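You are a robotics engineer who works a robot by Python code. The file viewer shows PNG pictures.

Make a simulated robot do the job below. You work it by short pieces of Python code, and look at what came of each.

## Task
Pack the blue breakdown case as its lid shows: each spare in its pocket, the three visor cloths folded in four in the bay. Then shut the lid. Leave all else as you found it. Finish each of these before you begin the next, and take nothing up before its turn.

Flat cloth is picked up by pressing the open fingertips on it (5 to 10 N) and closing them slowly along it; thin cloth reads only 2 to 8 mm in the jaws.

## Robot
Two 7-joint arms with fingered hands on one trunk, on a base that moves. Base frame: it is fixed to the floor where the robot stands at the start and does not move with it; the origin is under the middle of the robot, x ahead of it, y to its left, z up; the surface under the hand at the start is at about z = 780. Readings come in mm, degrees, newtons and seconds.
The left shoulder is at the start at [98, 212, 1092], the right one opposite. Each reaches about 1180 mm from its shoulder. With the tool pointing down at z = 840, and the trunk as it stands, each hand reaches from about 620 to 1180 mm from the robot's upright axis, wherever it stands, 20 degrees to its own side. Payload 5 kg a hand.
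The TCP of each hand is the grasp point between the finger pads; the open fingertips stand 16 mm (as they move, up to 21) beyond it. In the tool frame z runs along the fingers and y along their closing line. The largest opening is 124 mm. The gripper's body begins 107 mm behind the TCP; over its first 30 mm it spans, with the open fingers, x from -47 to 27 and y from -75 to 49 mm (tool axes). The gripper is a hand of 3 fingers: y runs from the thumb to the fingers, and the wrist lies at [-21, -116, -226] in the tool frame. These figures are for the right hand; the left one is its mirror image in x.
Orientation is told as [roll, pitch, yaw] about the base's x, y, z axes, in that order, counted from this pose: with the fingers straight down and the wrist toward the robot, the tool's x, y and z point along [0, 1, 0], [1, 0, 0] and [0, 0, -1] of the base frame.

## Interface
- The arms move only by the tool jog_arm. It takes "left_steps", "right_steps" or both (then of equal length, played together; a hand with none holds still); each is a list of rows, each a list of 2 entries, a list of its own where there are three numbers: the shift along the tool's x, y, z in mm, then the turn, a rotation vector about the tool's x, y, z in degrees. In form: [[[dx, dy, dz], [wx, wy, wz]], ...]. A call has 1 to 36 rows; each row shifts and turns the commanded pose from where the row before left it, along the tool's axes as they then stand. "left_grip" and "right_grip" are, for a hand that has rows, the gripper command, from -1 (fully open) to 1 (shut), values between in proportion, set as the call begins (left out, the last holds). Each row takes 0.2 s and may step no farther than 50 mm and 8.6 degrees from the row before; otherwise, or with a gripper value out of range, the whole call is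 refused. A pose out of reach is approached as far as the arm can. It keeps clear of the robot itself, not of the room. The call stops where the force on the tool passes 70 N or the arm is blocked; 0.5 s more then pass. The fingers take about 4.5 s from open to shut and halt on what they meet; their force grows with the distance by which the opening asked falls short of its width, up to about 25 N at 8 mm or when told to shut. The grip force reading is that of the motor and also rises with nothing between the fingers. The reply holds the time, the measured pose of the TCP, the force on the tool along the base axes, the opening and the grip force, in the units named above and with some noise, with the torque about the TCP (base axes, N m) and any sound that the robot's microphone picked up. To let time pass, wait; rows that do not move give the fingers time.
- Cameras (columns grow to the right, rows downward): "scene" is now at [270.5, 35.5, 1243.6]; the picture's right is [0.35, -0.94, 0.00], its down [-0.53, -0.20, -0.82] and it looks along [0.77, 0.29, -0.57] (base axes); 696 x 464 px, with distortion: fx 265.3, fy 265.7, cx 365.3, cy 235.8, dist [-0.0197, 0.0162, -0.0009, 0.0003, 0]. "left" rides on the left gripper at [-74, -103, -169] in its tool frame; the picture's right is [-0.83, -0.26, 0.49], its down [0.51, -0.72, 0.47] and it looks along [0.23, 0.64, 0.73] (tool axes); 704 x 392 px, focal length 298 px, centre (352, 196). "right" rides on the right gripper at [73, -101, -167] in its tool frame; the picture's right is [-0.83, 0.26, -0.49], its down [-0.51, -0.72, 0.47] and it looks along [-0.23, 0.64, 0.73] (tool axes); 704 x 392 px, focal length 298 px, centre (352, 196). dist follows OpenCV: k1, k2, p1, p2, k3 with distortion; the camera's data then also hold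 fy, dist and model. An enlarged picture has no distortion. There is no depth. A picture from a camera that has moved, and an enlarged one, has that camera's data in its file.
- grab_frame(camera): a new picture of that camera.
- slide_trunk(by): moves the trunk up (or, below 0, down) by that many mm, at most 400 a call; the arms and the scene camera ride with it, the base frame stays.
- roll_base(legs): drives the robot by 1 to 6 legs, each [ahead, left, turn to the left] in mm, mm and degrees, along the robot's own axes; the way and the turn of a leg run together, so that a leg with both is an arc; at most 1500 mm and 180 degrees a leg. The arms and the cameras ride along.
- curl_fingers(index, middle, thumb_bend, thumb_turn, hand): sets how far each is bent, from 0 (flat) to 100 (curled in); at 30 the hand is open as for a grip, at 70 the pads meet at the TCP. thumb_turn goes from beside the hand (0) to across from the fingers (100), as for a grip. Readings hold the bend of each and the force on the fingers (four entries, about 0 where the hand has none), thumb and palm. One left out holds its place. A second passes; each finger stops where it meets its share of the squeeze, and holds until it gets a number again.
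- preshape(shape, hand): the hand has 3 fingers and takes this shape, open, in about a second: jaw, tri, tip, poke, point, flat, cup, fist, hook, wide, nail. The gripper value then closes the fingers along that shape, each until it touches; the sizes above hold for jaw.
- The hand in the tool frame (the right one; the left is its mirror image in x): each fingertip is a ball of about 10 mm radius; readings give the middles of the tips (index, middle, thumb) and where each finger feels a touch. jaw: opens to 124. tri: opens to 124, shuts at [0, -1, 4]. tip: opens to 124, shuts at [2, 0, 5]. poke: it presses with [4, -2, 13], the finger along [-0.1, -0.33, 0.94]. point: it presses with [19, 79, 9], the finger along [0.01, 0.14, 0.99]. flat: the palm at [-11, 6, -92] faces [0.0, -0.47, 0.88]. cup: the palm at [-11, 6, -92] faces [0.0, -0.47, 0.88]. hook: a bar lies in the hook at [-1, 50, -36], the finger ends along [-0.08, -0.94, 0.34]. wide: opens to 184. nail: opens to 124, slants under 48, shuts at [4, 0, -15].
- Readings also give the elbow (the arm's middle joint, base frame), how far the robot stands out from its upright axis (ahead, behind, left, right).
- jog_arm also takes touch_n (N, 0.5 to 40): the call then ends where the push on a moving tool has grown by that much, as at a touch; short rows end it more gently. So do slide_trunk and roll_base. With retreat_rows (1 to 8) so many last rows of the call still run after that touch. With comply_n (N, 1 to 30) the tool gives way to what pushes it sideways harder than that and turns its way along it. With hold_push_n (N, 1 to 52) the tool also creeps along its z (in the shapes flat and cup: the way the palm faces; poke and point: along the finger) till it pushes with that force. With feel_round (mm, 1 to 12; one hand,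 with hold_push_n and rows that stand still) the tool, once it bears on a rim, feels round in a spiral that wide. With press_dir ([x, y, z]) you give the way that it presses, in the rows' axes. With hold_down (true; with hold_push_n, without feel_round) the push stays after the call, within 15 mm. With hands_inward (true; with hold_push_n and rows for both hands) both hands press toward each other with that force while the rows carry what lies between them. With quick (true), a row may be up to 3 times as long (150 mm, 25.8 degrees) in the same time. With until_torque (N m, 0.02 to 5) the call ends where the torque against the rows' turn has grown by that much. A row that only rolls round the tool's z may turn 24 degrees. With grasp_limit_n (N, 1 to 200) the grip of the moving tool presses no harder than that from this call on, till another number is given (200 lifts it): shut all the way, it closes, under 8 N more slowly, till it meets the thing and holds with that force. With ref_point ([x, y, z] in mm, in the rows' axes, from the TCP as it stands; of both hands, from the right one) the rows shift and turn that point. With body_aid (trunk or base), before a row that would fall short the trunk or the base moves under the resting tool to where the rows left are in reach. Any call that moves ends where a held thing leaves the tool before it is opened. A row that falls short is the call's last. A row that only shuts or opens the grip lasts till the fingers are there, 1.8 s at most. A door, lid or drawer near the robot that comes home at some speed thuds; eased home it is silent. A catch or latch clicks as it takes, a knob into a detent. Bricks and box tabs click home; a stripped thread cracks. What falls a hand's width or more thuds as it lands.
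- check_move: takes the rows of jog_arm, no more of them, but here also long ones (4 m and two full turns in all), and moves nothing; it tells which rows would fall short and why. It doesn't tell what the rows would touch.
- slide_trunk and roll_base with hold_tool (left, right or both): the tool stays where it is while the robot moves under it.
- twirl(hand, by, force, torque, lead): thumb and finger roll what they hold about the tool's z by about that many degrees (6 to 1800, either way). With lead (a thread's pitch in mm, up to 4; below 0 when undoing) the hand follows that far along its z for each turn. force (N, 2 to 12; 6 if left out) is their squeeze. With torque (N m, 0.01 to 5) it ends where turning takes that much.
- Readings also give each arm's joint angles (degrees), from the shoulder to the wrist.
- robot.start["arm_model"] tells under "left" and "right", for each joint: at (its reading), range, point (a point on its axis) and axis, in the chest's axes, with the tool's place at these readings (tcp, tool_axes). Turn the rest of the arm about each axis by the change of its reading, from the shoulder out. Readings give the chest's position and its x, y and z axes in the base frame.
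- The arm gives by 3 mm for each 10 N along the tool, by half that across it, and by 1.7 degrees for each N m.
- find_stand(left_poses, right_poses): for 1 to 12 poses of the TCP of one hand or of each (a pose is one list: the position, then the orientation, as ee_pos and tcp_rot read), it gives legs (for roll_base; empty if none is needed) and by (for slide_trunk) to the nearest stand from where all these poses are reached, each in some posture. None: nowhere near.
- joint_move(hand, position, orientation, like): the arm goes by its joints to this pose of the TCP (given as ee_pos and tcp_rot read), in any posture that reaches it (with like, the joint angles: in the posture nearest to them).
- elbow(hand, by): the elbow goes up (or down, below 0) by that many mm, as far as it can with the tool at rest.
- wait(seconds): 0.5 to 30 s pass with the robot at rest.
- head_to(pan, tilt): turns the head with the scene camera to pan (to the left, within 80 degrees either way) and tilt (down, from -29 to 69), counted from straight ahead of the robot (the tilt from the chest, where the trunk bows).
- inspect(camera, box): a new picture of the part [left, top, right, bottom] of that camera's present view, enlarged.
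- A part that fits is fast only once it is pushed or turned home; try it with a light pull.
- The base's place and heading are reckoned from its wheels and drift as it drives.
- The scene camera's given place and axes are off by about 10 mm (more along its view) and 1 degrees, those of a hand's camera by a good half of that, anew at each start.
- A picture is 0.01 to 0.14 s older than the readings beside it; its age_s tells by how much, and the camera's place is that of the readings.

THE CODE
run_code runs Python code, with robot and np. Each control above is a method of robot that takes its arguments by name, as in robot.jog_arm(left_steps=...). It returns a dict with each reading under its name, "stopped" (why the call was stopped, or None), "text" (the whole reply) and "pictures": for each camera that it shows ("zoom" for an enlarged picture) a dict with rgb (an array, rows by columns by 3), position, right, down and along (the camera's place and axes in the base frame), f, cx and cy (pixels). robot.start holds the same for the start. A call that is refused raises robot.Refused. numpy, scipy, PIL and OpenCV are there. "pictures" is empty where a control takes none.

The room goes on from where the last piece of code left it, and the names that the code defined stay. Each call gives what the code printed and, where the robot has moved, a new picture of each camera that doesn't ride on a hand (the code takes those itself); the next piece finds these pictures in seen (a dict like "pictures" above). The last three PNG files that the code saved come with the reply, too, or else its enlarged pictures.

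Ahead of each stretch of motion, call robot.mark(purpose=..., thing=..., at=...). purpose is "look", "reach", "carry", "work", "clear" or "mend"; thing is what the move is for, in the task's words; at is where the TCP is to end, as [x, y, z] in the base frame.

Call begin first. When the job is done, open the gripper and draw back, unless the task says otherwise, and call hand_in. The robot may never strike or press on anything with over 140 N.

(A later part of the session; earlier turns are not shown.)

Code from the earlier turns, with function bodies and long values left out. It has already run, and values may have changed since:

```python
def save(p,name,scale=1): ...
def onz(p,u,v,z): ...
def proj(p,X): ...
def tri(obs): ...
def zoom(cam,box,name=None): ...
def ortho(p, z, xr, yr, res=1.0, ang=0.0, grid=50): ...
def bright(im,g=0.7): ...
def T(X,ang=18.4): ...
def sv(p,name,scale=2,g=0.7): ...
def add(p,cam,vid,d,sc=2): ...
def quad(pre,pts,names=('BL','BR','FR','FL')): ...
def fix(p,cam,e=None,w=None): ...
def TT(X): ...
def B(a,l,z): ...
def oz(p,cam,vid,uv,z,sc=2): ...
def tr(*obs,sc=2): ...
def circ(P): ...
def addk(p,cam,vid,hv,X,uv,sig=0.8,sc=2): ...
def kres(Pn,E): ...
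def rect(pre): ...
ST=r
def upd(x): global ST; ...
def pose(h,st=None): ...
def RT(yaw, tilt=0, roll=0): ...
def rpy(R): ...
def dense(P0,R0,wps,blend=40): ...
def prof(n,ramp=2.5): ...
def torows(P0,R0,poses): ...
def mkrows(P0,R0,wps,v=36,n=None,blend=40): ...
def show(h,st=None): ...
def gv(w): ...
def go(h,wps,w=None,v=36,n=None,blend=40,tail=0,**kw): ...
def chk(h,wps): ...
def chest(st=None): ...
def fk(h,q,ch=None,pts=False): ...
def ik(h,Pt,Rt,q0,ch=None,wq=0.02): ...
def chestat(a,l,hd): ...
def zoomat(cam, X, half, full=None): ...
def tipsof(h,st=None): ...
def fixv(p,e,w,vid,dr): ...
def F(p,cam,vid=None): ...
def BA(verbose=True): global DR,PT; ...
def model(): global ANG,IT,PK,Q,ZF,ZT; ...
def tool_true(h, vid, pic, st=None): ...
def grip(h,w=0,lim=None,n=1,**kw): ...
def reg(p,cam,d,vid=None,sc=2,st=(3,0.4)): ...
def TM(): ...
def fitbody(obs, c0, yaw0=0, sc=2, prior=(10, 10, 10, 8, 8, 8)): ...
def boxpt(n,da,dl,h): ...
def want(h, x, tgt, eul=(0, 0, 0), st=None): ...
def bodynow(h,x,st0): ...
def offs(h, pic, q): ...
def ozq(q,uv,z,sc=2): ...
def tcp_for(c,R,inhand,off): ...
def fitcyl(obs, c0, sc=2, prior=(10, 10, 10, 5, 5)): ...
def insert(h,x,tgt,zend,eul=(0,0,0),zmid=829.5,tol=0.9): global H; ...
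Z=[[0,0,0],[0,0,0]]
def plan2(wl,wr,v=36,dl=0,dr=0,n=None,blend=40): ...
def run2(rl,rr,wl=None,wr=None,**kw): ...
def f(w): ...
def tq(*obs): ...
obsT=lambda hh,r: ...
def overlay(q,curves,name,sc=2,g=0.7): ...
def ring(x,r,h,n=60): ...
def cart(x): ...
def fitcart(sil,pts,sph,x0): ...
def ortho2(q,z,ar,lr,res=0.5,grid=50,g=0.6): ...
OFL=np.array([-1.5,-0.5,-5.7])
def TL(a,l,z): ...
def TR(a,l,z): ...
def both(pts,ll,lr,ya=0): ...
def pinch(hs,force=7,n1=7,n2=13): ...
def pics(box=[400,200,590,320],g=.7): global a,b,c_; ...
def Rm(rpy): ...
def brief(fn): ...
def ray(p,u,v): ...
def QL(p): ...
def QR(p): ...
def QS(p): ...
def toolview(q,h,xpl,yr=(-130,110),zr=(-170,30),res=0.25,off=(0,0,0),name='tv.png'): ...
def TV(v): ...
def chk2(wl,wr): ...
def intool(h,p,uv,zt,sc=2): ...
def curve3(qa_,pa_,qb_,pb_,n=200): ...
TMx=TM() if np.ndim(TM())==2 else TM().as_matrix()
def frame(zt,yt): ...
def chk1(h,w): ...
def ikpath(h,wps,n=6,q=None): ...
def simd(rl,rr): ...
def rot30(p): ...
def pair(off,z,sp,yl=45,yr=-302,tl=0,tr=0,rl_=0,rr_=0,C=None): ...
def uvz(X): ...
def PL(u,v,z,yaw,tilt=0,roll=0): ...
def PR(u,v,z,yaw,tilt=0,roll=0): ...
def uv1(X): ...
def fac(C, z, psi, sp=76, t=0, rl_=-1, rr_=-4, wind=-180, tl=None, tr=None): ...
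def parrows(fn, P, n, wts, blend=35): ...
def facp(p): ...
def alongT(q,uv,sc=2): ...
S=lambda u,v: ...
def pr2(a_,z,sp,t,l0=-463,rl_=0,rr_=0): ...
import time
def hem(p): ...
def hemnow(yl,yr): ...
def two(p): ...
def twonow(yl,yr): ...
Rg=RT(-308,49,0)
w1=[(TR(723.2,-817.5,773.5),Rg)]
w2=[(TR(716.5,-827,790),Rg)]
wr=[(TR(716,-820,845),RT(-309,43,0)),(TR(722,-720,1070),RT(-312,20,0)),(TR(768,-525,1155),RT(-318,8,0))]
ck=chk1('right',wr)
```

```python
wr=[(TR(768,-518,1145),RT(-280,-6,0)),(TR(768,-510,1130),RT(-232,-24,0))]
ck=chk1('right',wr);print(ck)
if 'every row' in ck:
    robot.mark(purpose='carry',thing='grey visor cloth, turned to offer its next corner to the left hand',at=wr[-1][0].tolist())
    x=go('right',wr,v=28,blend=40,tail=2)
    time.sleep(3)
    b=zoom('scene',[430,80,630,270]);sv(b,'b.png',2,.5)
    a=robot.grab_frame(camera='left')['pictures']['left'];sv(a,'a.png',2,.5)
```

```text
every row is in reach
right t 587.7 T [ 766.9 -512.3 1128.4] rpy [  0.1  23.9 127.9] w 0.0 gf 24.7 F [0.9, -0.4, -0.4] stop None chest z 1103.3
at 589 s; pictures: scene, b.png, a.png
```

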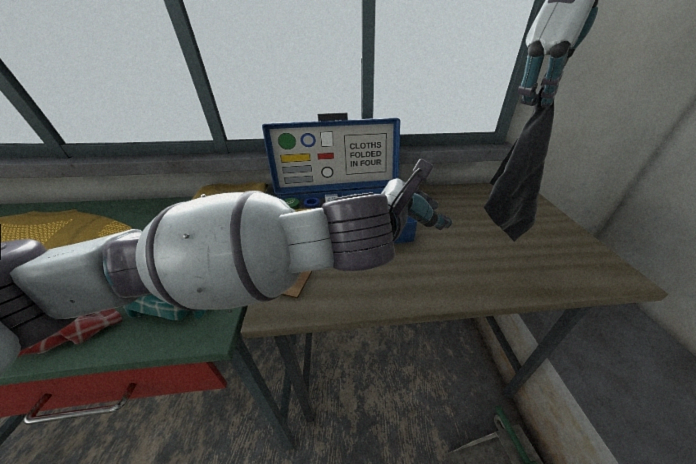

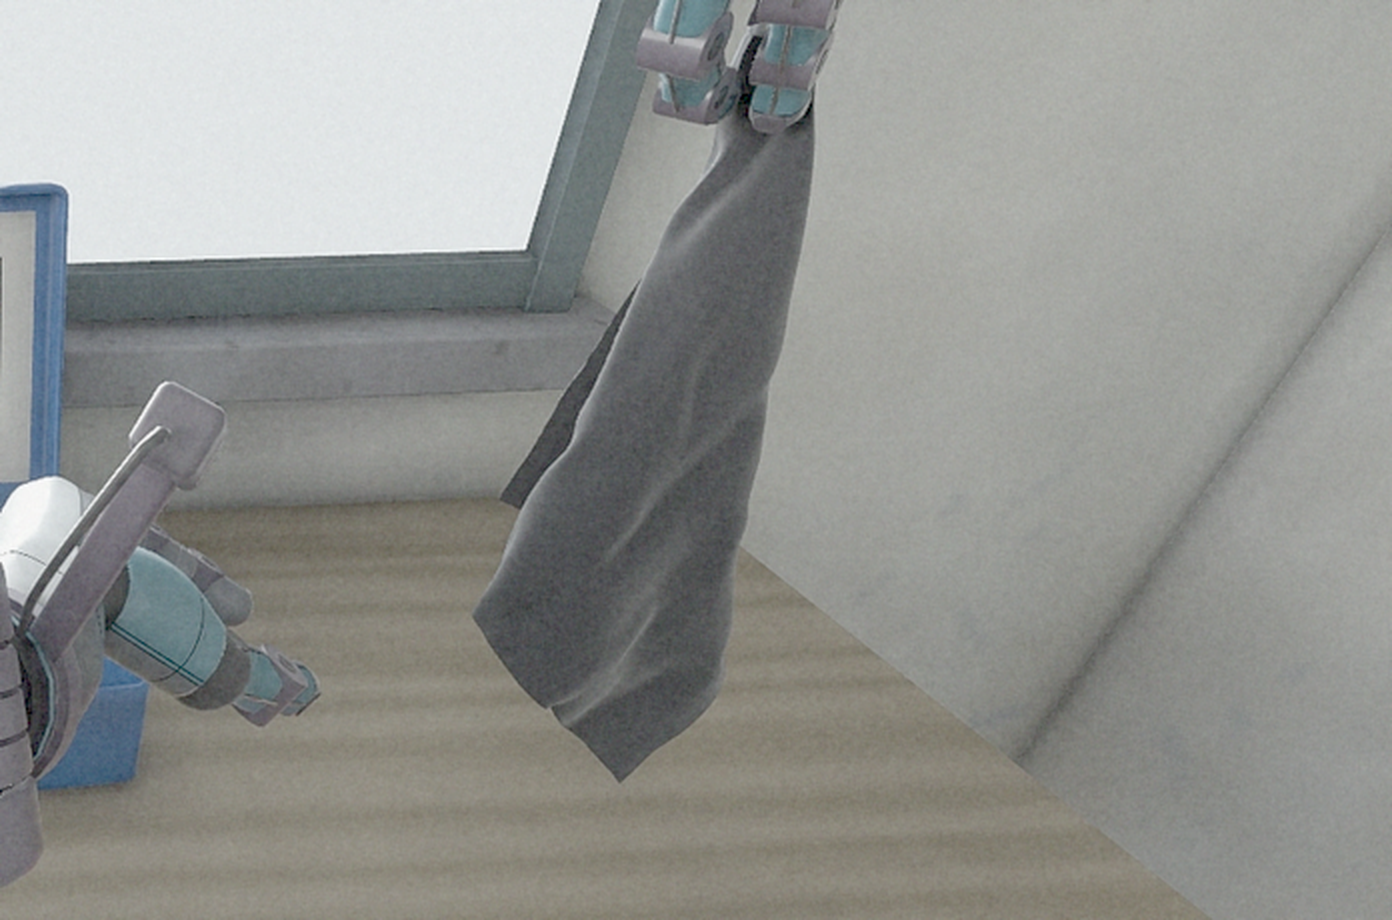

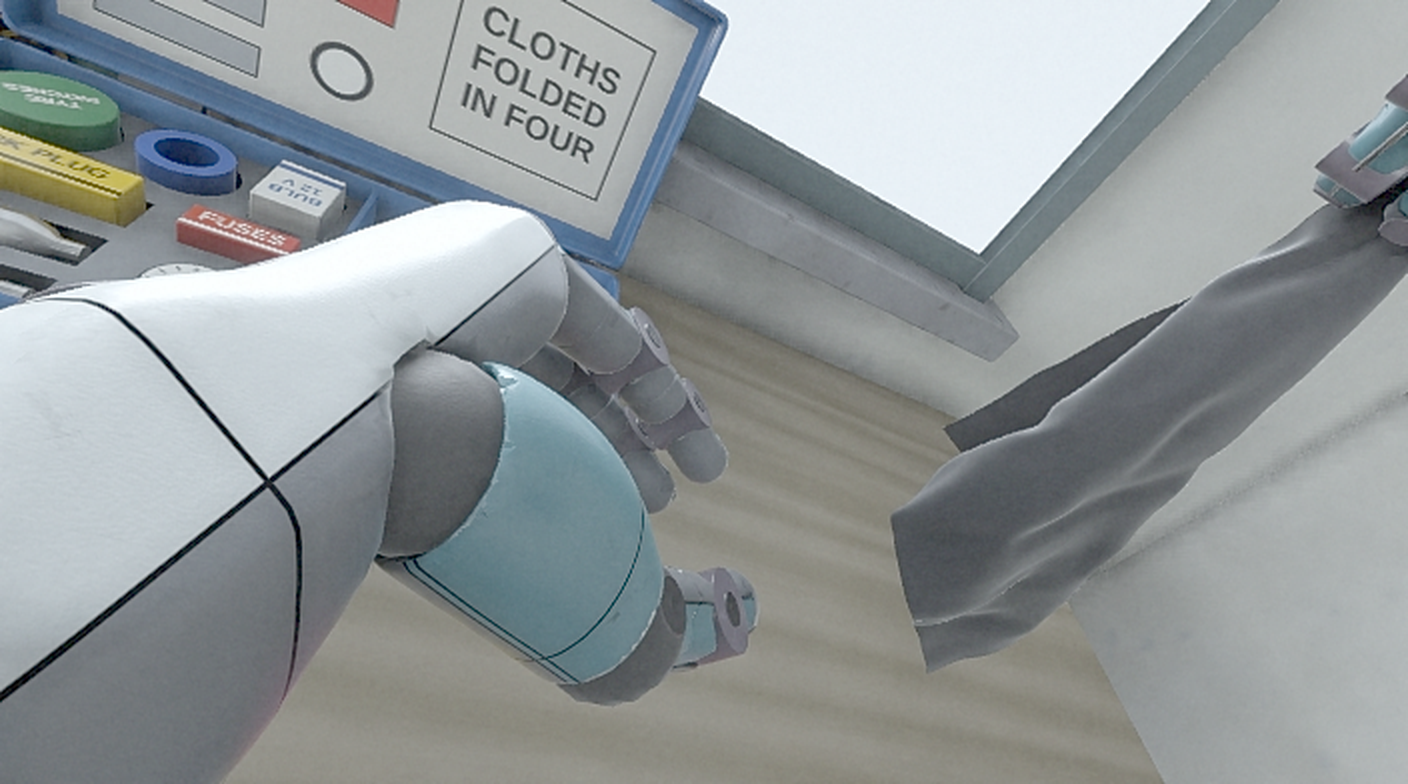

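```python
zs=zoom('scene',[470,150,570,216]);sv(zs,'b.png',2,.5)
zl=zoom('left',[430,150,630,290]);sv(zl,'a.png',2,.5)
qs=QS(b);qa=QL(a)
print('corner',tq((qs,(500,497)),(qa,(945,429))),'fold',tq((qs,(473,615)),(qa,(891,517))),'bottom',tq((qs,(621,782)),(qa,(927,671))))
```

```text
corner (array([ 800.8, -481.5,  939.8]), [0.2, 0.2]) fold (array([ 759.9, -460.5,  899.6]), [0.4, 0.4]) bottom (array([ 724.4, -545.7,  817.6]), [0.5, 0.5])
at 589 s; pictures: b.png, a.png
```

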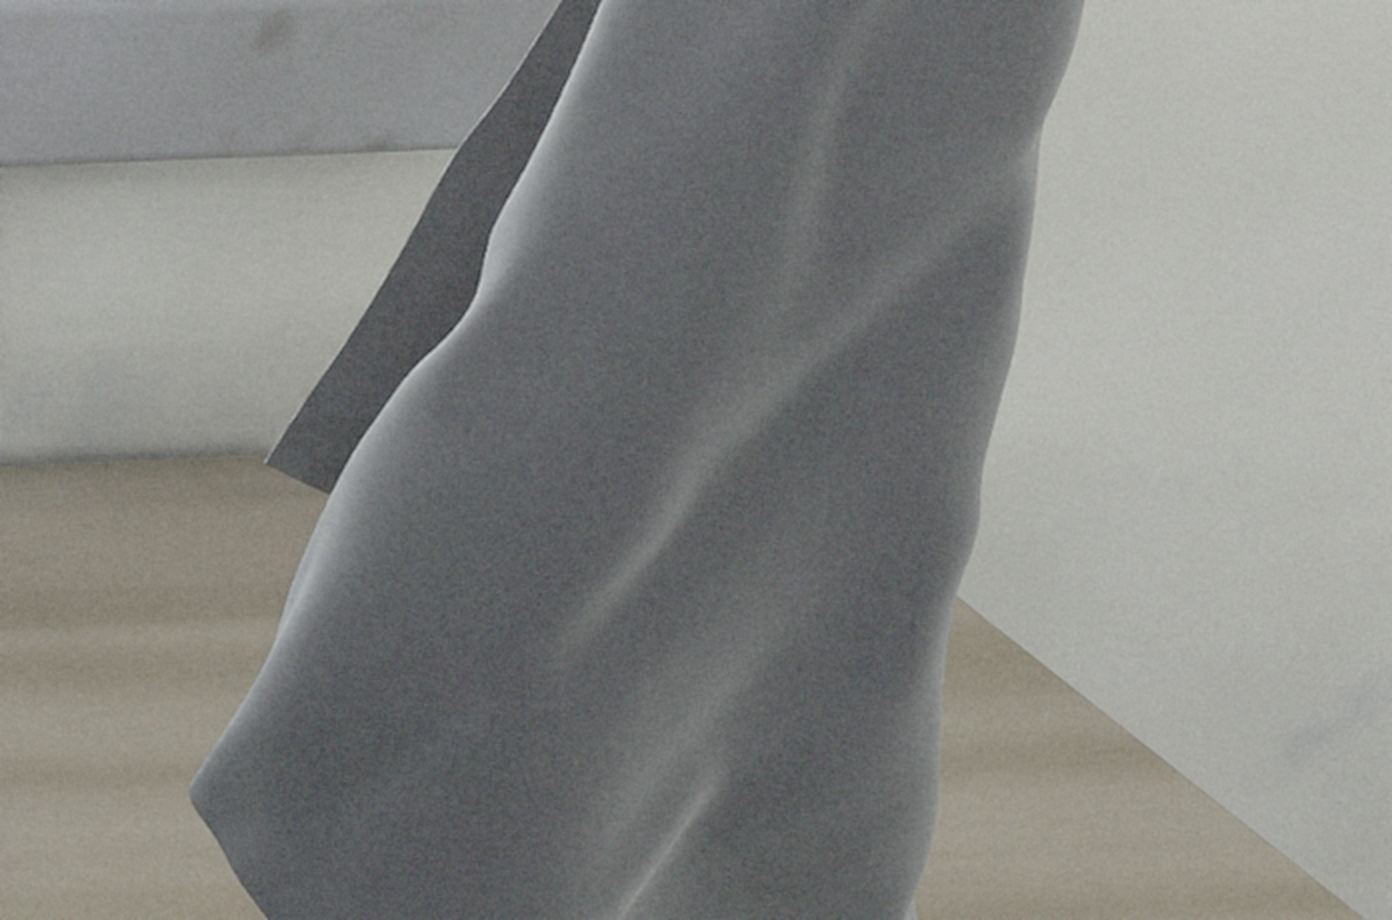

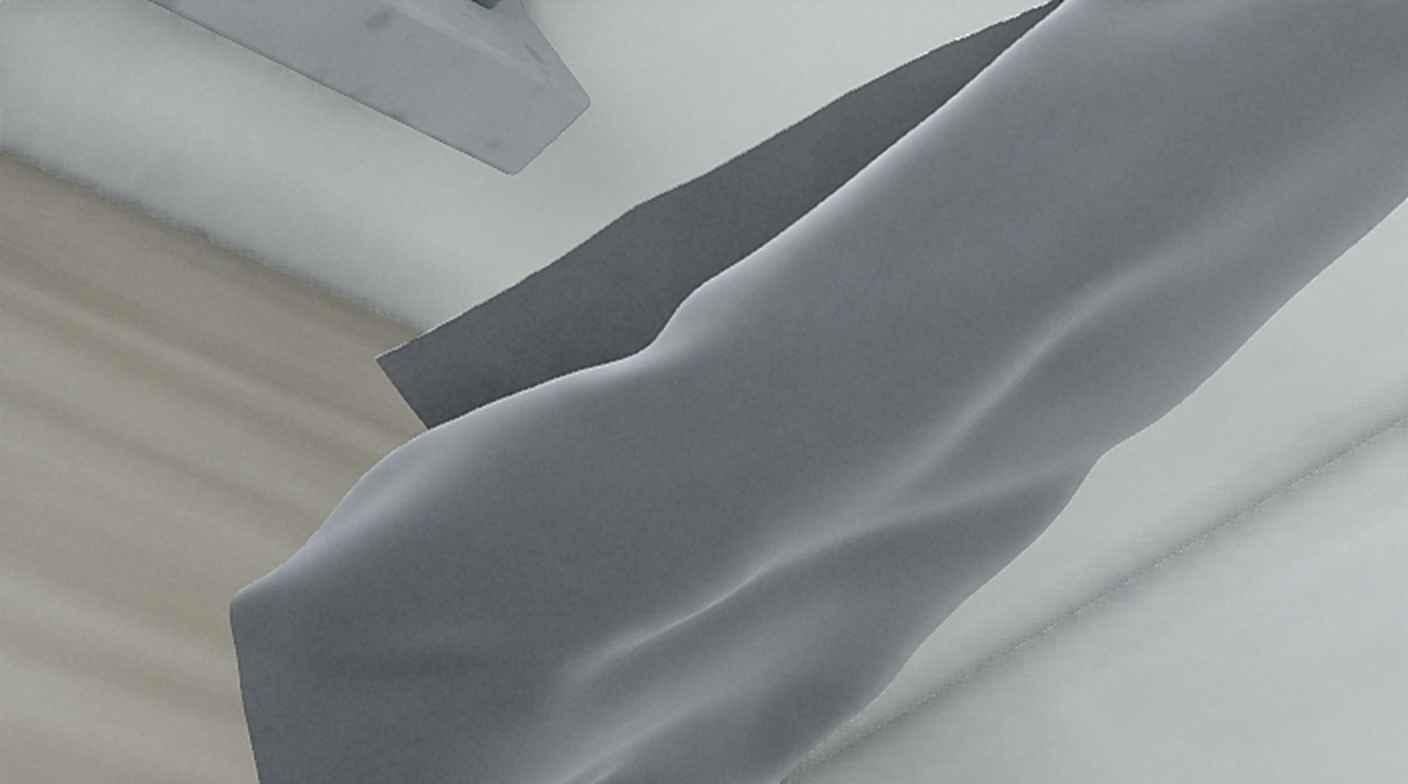

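```python
qs2=QS(zs);qa2=QL(zl)
print(tq((qs2,(265,463)),(qa2,(376,358))),curve3(qs2,[(298,478),(328,492)],qa2,[(376,358),(428,428),(480,498)]))
wr=[(TR(768,-508,1122),RT(-200,-27,0)),(TR(768,-505,1115),RT(-172,-28,0))]
ck=chk1('right',wr);print(ck);ikpath('right',wr)
if 'every row' in ck:
    x=go('right',wr,v=26,blend=40,tail=2)
    time.sleep(3)
    zs=zoom('scene',[460,150,570,223]);sv(zs,'b.png',2,.5)
    zl=zoom('left',[410,160,630,300]);sv(zl,'a.png',2,.5)
```

```text
(array([ 803.8, -482.5,  937.9]), [0.1, 0.1]) [([800.0, -487.0, 937.0], 0.0, [394.0, 382.0]), ([798.0, -492.0, 935.0], 0.0, [409.0, 402.0])]
every row is in reach
   [148.  42. -92.  73. -70. 114.  50.] 0.0
   [150.  43. -94.  77. -72. 114.  23.] 0.0
right t 592.6 T [ 766.4 -507.  1114.4] rpy [  -0.1   27.7 -171.9] w 0.0 gf 24.8 F [0.7, -0.1, -0.6] stop None chest z 1104.1
at 593 s; pictures: scene, b.png, a.png
```

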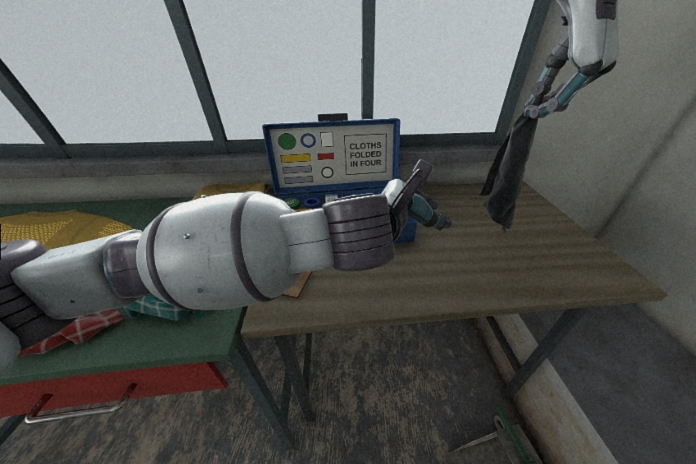

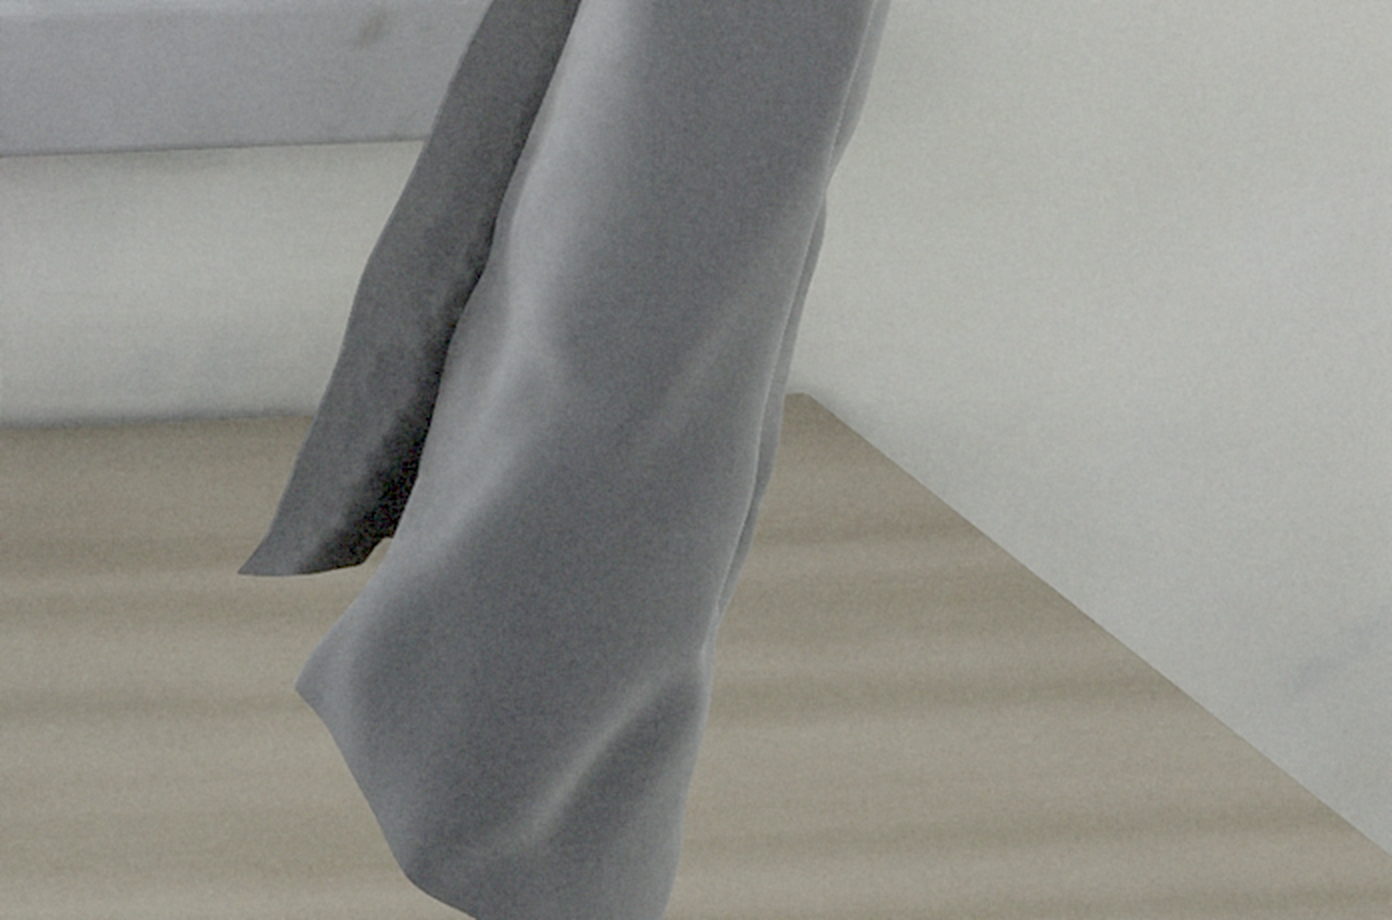

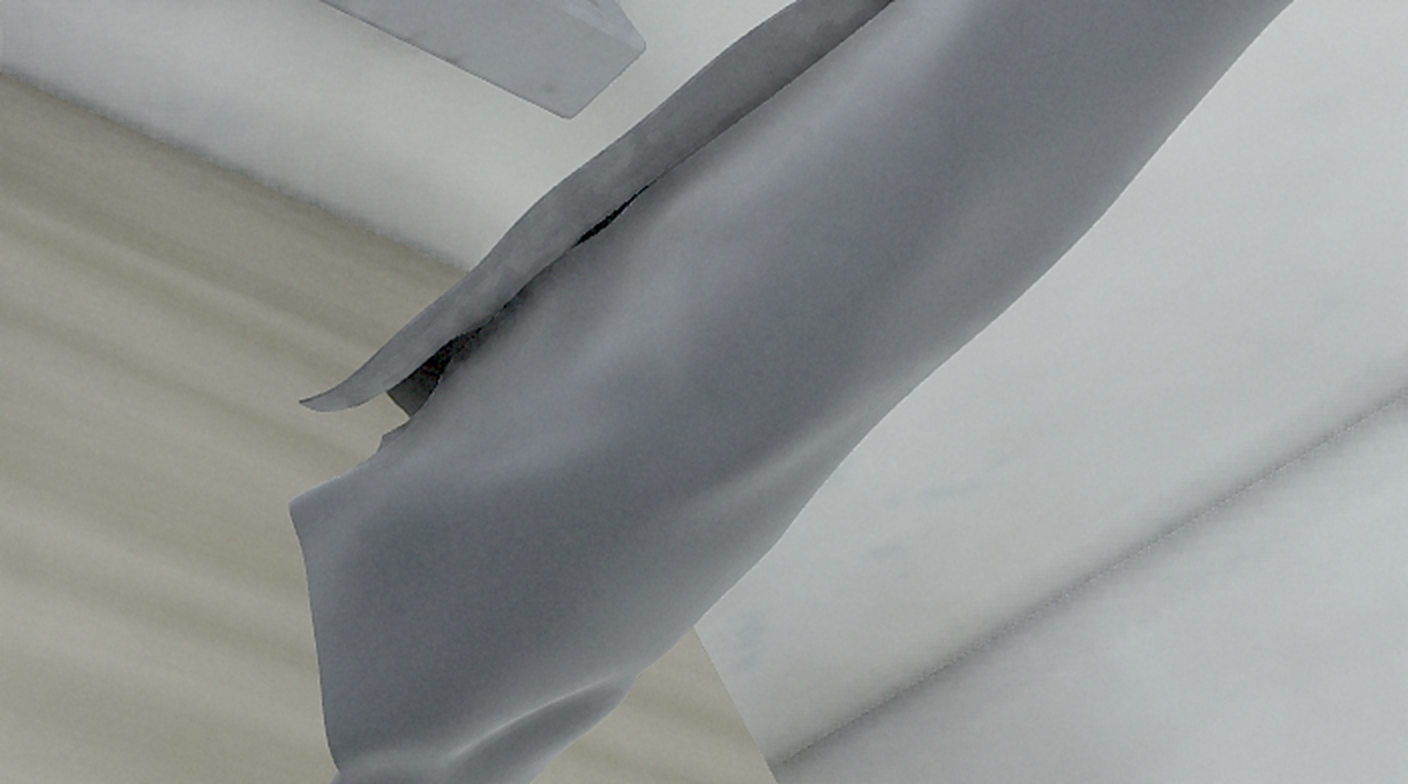

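```python
qs=QS(zs);qa=QL(zl)
print('tip',tq((qs,(238,573)),(qa,(299,402))),'fold',tq((qs,(295,688)),(qa,(290,505))))
print('hem up');[print(r) for r in curve3(qs,[(265,540),(295,465),(330,370),(365,270),(420,160),(480,20)],qa,[(299,402),(340,383),(400,335),(470,272),(545,195),(640,122),(720,55),(795,0)])]
print('lower');[print(r) for r in curve3(qs,[(275,576),(315,573),(360,563),(383,539)],qa,[(299,402),(325,412),(355,407),(387,391),(412,418)])]
z1=zoom('scene',[480,85,580,175]);sv(z1,'b.png',2,.5)
z2=zoom('left',[500,60,704,220]);sv(z2,'a.png',2,.5)
```

```text
tip (array([ 774.2, -447.8,  924.2]), [0.4, 0.4]) fold (array([ 773.1, -465.6,  899.5]), [0.7, 0.7])
hem up
([775.0, -452.0, 930.0], 0.1, [331.0, 387.0])
([774.0, -452.0, 946.0], 0.0, [394.0, 340.0])
([776.0, -455.0, 963.0], 0.1, [467.0, 275.0])
([781.0, -459.0, 980.0], 0.1, [540.0, 200.0])
([785.0, -465.0, 998.0], 0.1, [636.0, 125.0])
([787.0, -469.0, 1022.0], 0.0, [758.0, 27.0])
lower
([786.0, -463.0, 916.0], 0.0, [310.0, 406.0])
([792.0, -474.0, 912.0], 0.0, [335.0, 410.0])
([804.0, -491.0, 907.0], 0.0, [359.0, 405.0])
([807.0, -496.0, 910.0], 0.0, [384.0, 393.0])
at 593 s; pictures: b.png, a.png
```

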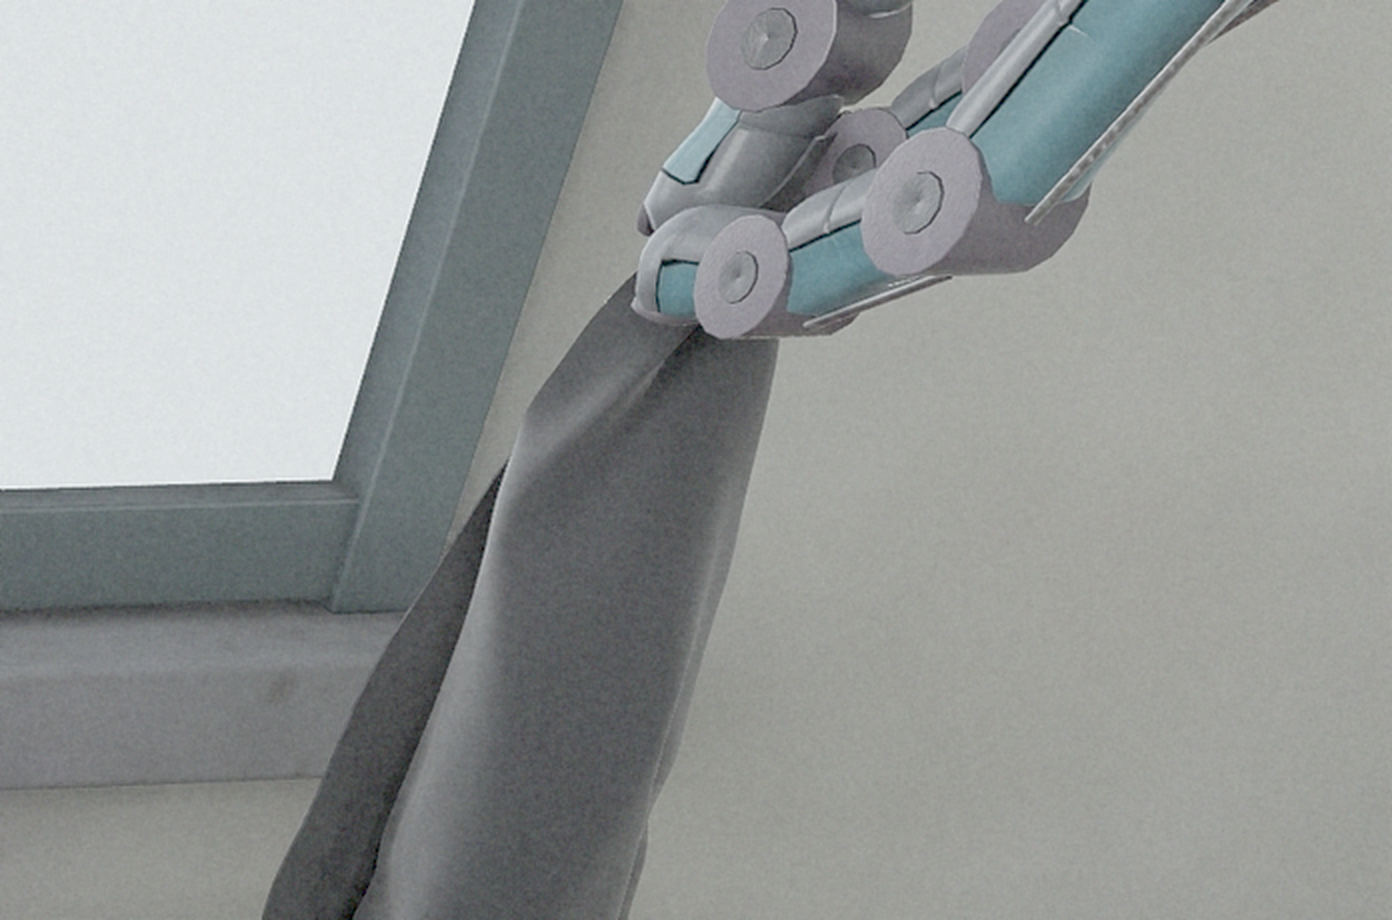

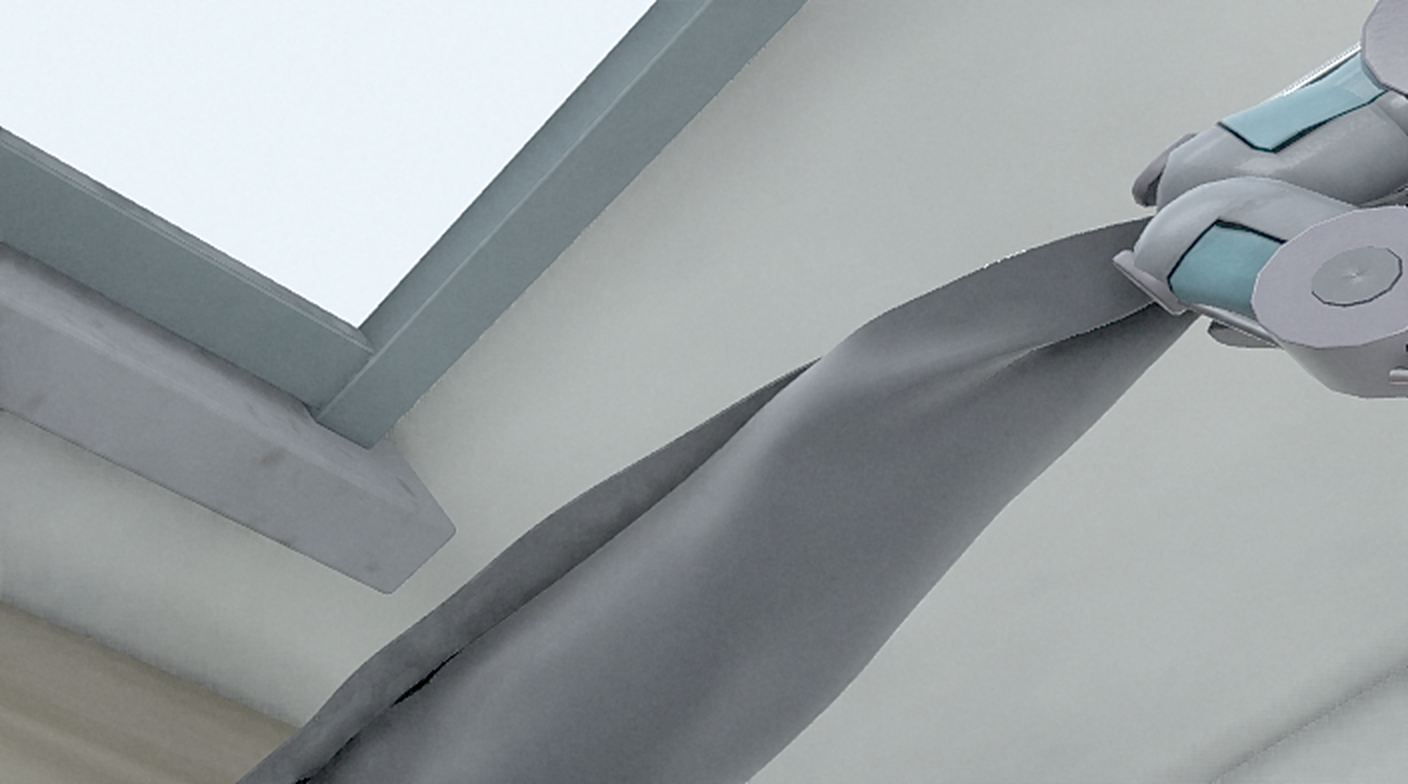

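```python
Rg=RT(28,0,-66);Rt=TMx.T@Rg
Pp=np.array([783,-463,937.]);Pg=Pp+3*Rt[:,0]-4.5*Rt[:,2]+4*Rt[:,1];av=np.array([.58,-.81,0])
w_=[(TL(*(Pg-45*av)),Rg)];ck=chk1('left',w_+[(TL(*Pg),Rg)]);print(ck)
if 'every row' in ck:
    robot.mark(purpose='reach',thing='grey visor cloth, its second corner',at=TL(*Pg).tolist())
    x=go('left',w_,w=25,v=30)
    zs2=zoom('scene',[460,150,570,223]);sv(zs2,'b.png',2,.5)
    zl2=zoom('left',[290,180,500,330]);sv(zl2,'a.png',2,.5)
```

```text
every row is in reach
left t 594.9 T [ 759.3 -419.7  941.3] rpy [-65.8  -0.2  28. ] w 23.7 gf 0.0 F [0.1, 1.1, -0.2] stop None chest z 1103.7
at 595 s; pictures: scene, b.png, a.png
```

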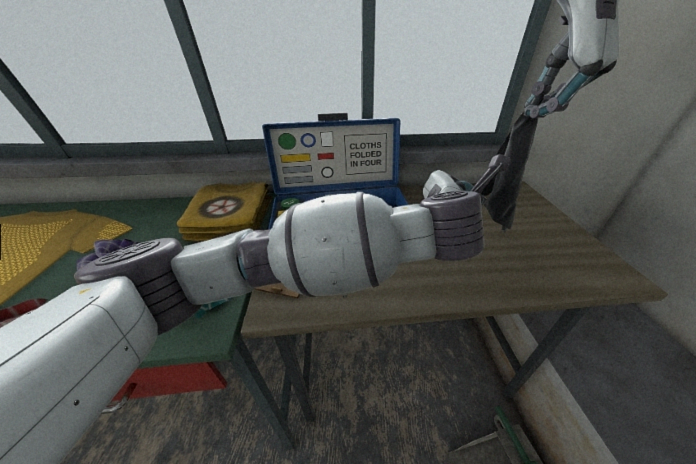

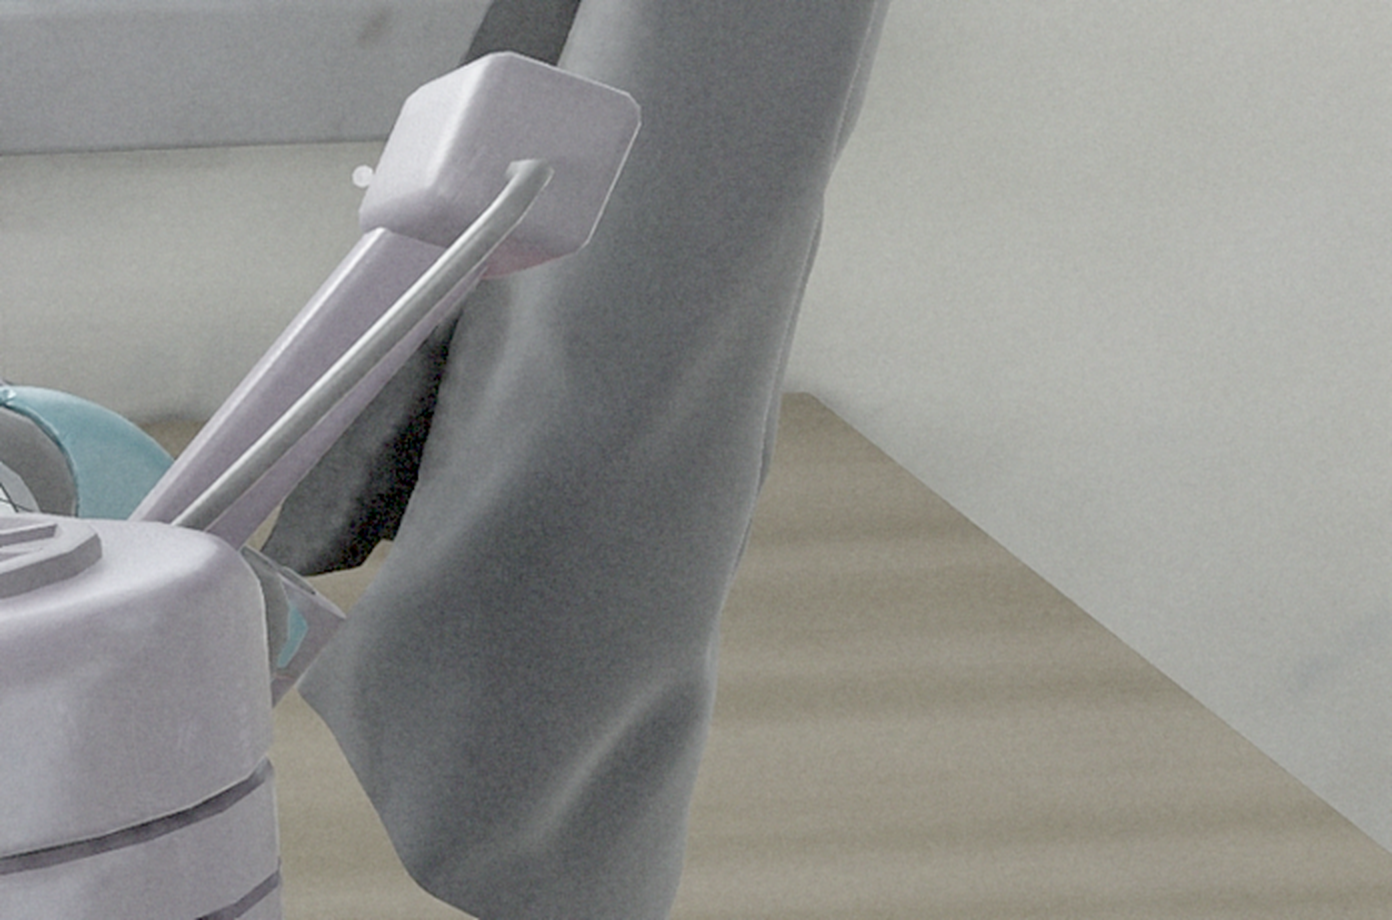

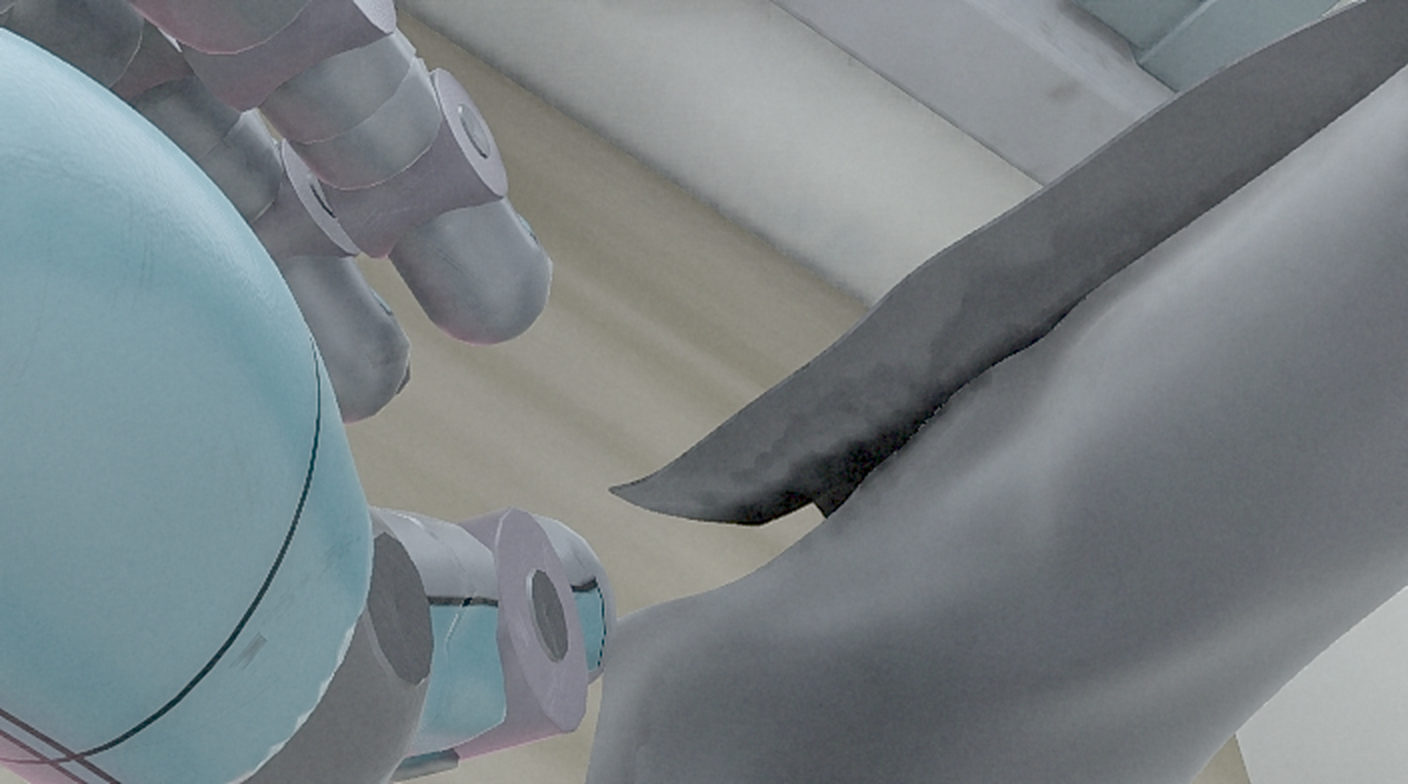

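```python
qa2=QL(zl2)
tip=tq((qa,(299,402)),(qa2,(608,490)));print(tip,tq((qs,(238,573)),(qa2,(608,490))))
print('kink',tq((qa,(387,391)),(qa2,(815,502))),tq((qs,(383,539)),(qa2,(815,502))),tq((qs,(360,563)),(qa2,(757,526))))
up=curve3(qa,[(340,383),(400,335),(470,272),(545,195)],qa2,[(608,490),(655,474),(720,425),(800,365),(870,310),(925,262),(1040,188)]);print(up)
print(curve3(qs,[(265,540),(295,465),(330,370)],qa2,[(608,490),(655,474),(720,425),(800,365),(870,310),(925,262),(1040,188)]))
print(curve3(qs,[(275,576),(315,573)],qa2,[(608,490),(650,511),(700,521),(757,526)]))
```

```text
(array([ 781.3, -455.5,  918.6]), [0.5, 0.5]) (array([ 781.1, -453.9,  919. ]), [1.6, 1.6])
kink (array([ 824. , -513.3,  900.5]), [1.6, 1.6]) (array([ 835.9, -518.1,  893.2]), [2.4, 2.4]) (array([ 807.9, -495.1,  904.3]), [1.4, 1.4])
[([783.0, -460.0, 926.0], 0.0, [663.0, 468.0]), ([782.0, -461.0, 942.0], 0.0, [734.0, 415.0]), ([785.0, -464.0, 959.0], 0.0, [824.0, 346.0]), ([789.0, -467.0, 977.0], 0.1, [926.0, 262.0])]
[([7385.0, -4595.0, -2946.0], 0.2, [874.0, 307.0]), ([2177.0, -1336.0, 165.0], 0.0, [885.0, 296.0]), ([1428.0, -867.0, 624.0], 0.1, [912.0, 273.0])]
[([780.0, -459.0, 919.0], 0.0, [628.0, 500.0]), ([787.0, -471.0, 916.0], 0.0, [677.0, 516.0])]
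at 595 s; pictures: none, as the robot has not moved
```

```python
Pp=np.array([790.5,-471,931.5]);Pg=Pp+3*Rt[:,0]-4.5*Rt[:,2]+3*Rt[:,1]
x=go('left',[(TL(*(Pg-25*av)),Rg),(TL(*Pg),Rg)],n=7,blend=10)
zl3=zoom('left',[290,180,500,330]);sv(zl3,'a.png',2,.5)
zs2=zoom('scene',[460,150,570,223]);sv(zs2,'b.png',2,.5)
```

```text
left t 596.5 T [ 792.6 -464.6  937. ] rpy [-66.2   0.1  27.9] w 23.7 gf 0.0 F [0.1, 1.2, -0.4] stop None chest z 1103.3
at 597 s; pictures: scene, a.png, b.png
```

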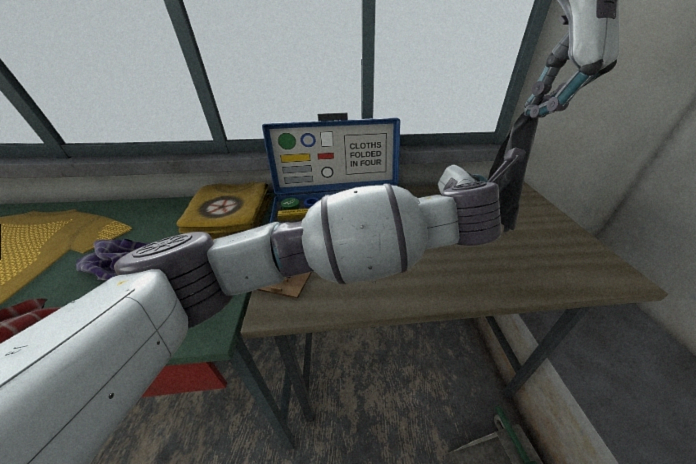

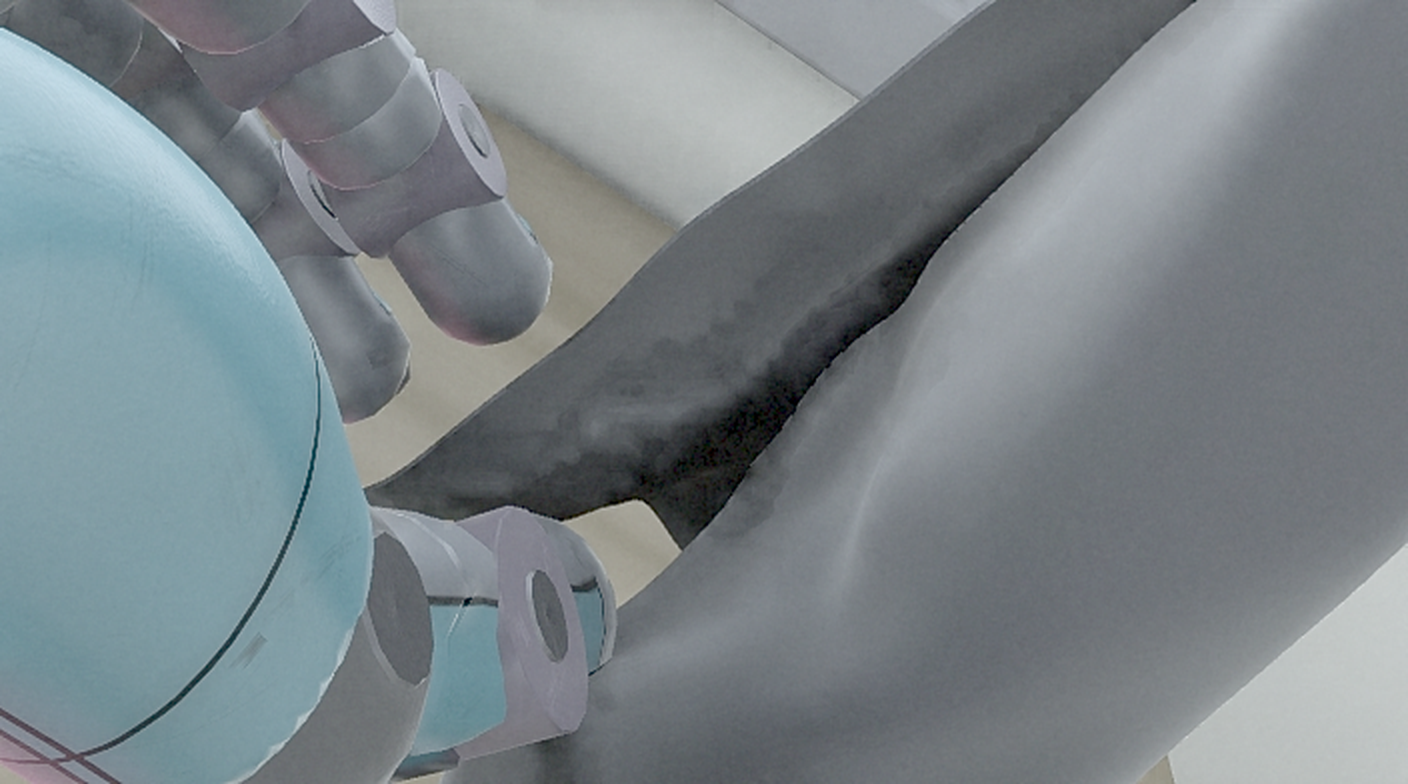

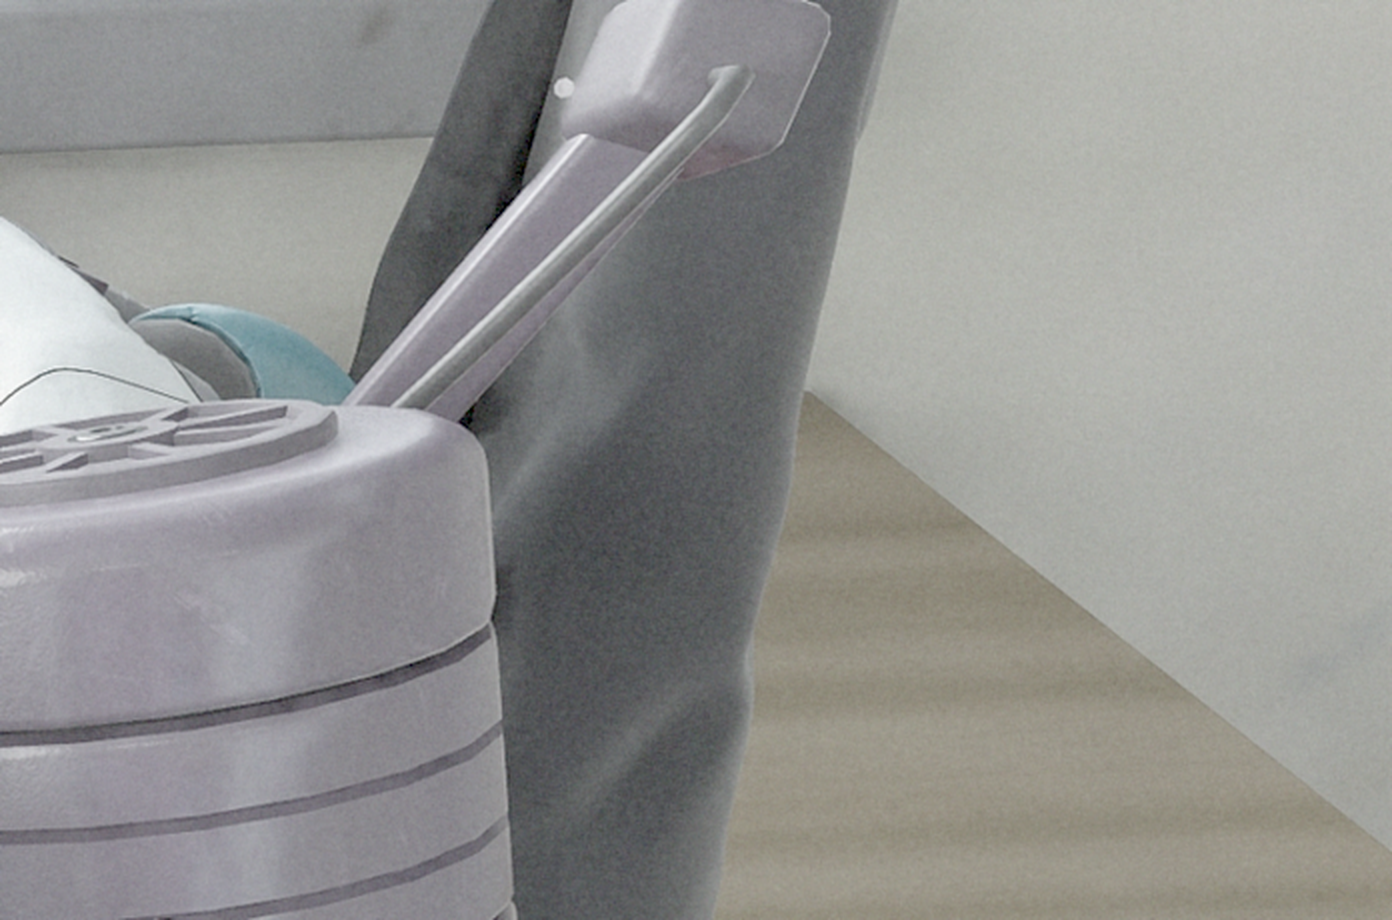

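```python
qa3=QL(zl3);qs3=QS(zs2);P_,R_=pose('left');Pt=P_+B(*OFL)
for X in [tip[0]]+[r[0] for r in up]+[[808,-495,904],[824,-513,900.5]]:
    print(np.round(R_.T@(B(*X)-Pt),1),np.round(proj(qa3,B(*X))*2),np.round(proj(qs3,B(*X))*2))
for uv in [(415,460),(510,385),(590,323),(685,227)]:
    o,d=ray(qa3,(uv[0]+.5)/2,(uv[1]+.5)/2);o=R_.T@(o-Pt);d=R_.T@d
    print(uv,[np.round(o+d*(yy-o[1])/d[1],1).tolist() for yy in (-6,-3,0,3)])
print(tq((qs3,(385,245)),(qa3,(685,227))),tq((qa2,(925,262)),(qa3,(685,227))))
```

```text
[16.9 -4.2 -6.8] [[330. 500.]] [[256. 574.]]
[ 8.2 -4.8 -5.4] [[392. 476.]] [[286. 533.]]
[ -6.6  -6.2 -11.5] [[467. 417.]] [[318. 457.]]
[-23.8  -4.9 -14.7] [[571. 332.]] [[353. 364.]]
[-42.1  -2.8 -17.8] [[687. 231.]] [[388. 260.]]
[11.1  1.  42.4] [[537. 539.]] [[369. 562.]]
[ 4.9  6.7 65.3] [[623. 524.]] [[413. 533.]]
(415, 460) [[3.2, -6.0, -8.1], [5.7, -3.0, -2.9], [8.2, 0.0, 2.4], [10.6, 3.0, 7.6]]
(510, 385) [[-13.6, -6.0, -12.6], [-11.7, -3.0, -7.5], [-9.8, 0.0, -2.4], [-7.8, 3.0, 2.7]]
(590, 323) [[-26.8, -6.0, -15.9], [-25.3, -3.0, -10.9], [-23.8, 0.0, -5.9], [-22.3, 3.0, -0.9]]
(685, 227) [[-43.3, -6.0, -23.5], [-42.3, -3.0, -18.8], [-41.3, 0.0, -14.1], [-40.4, 3.0, -9.3]]
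(array([ 784.2, -463.6,  981.2]), [1.0, 1.0]) (array([ 788.9, -466.6,  977.2]), [0.1, 0.1])
at 597 s; pictures: none, as the robot has not moved
```

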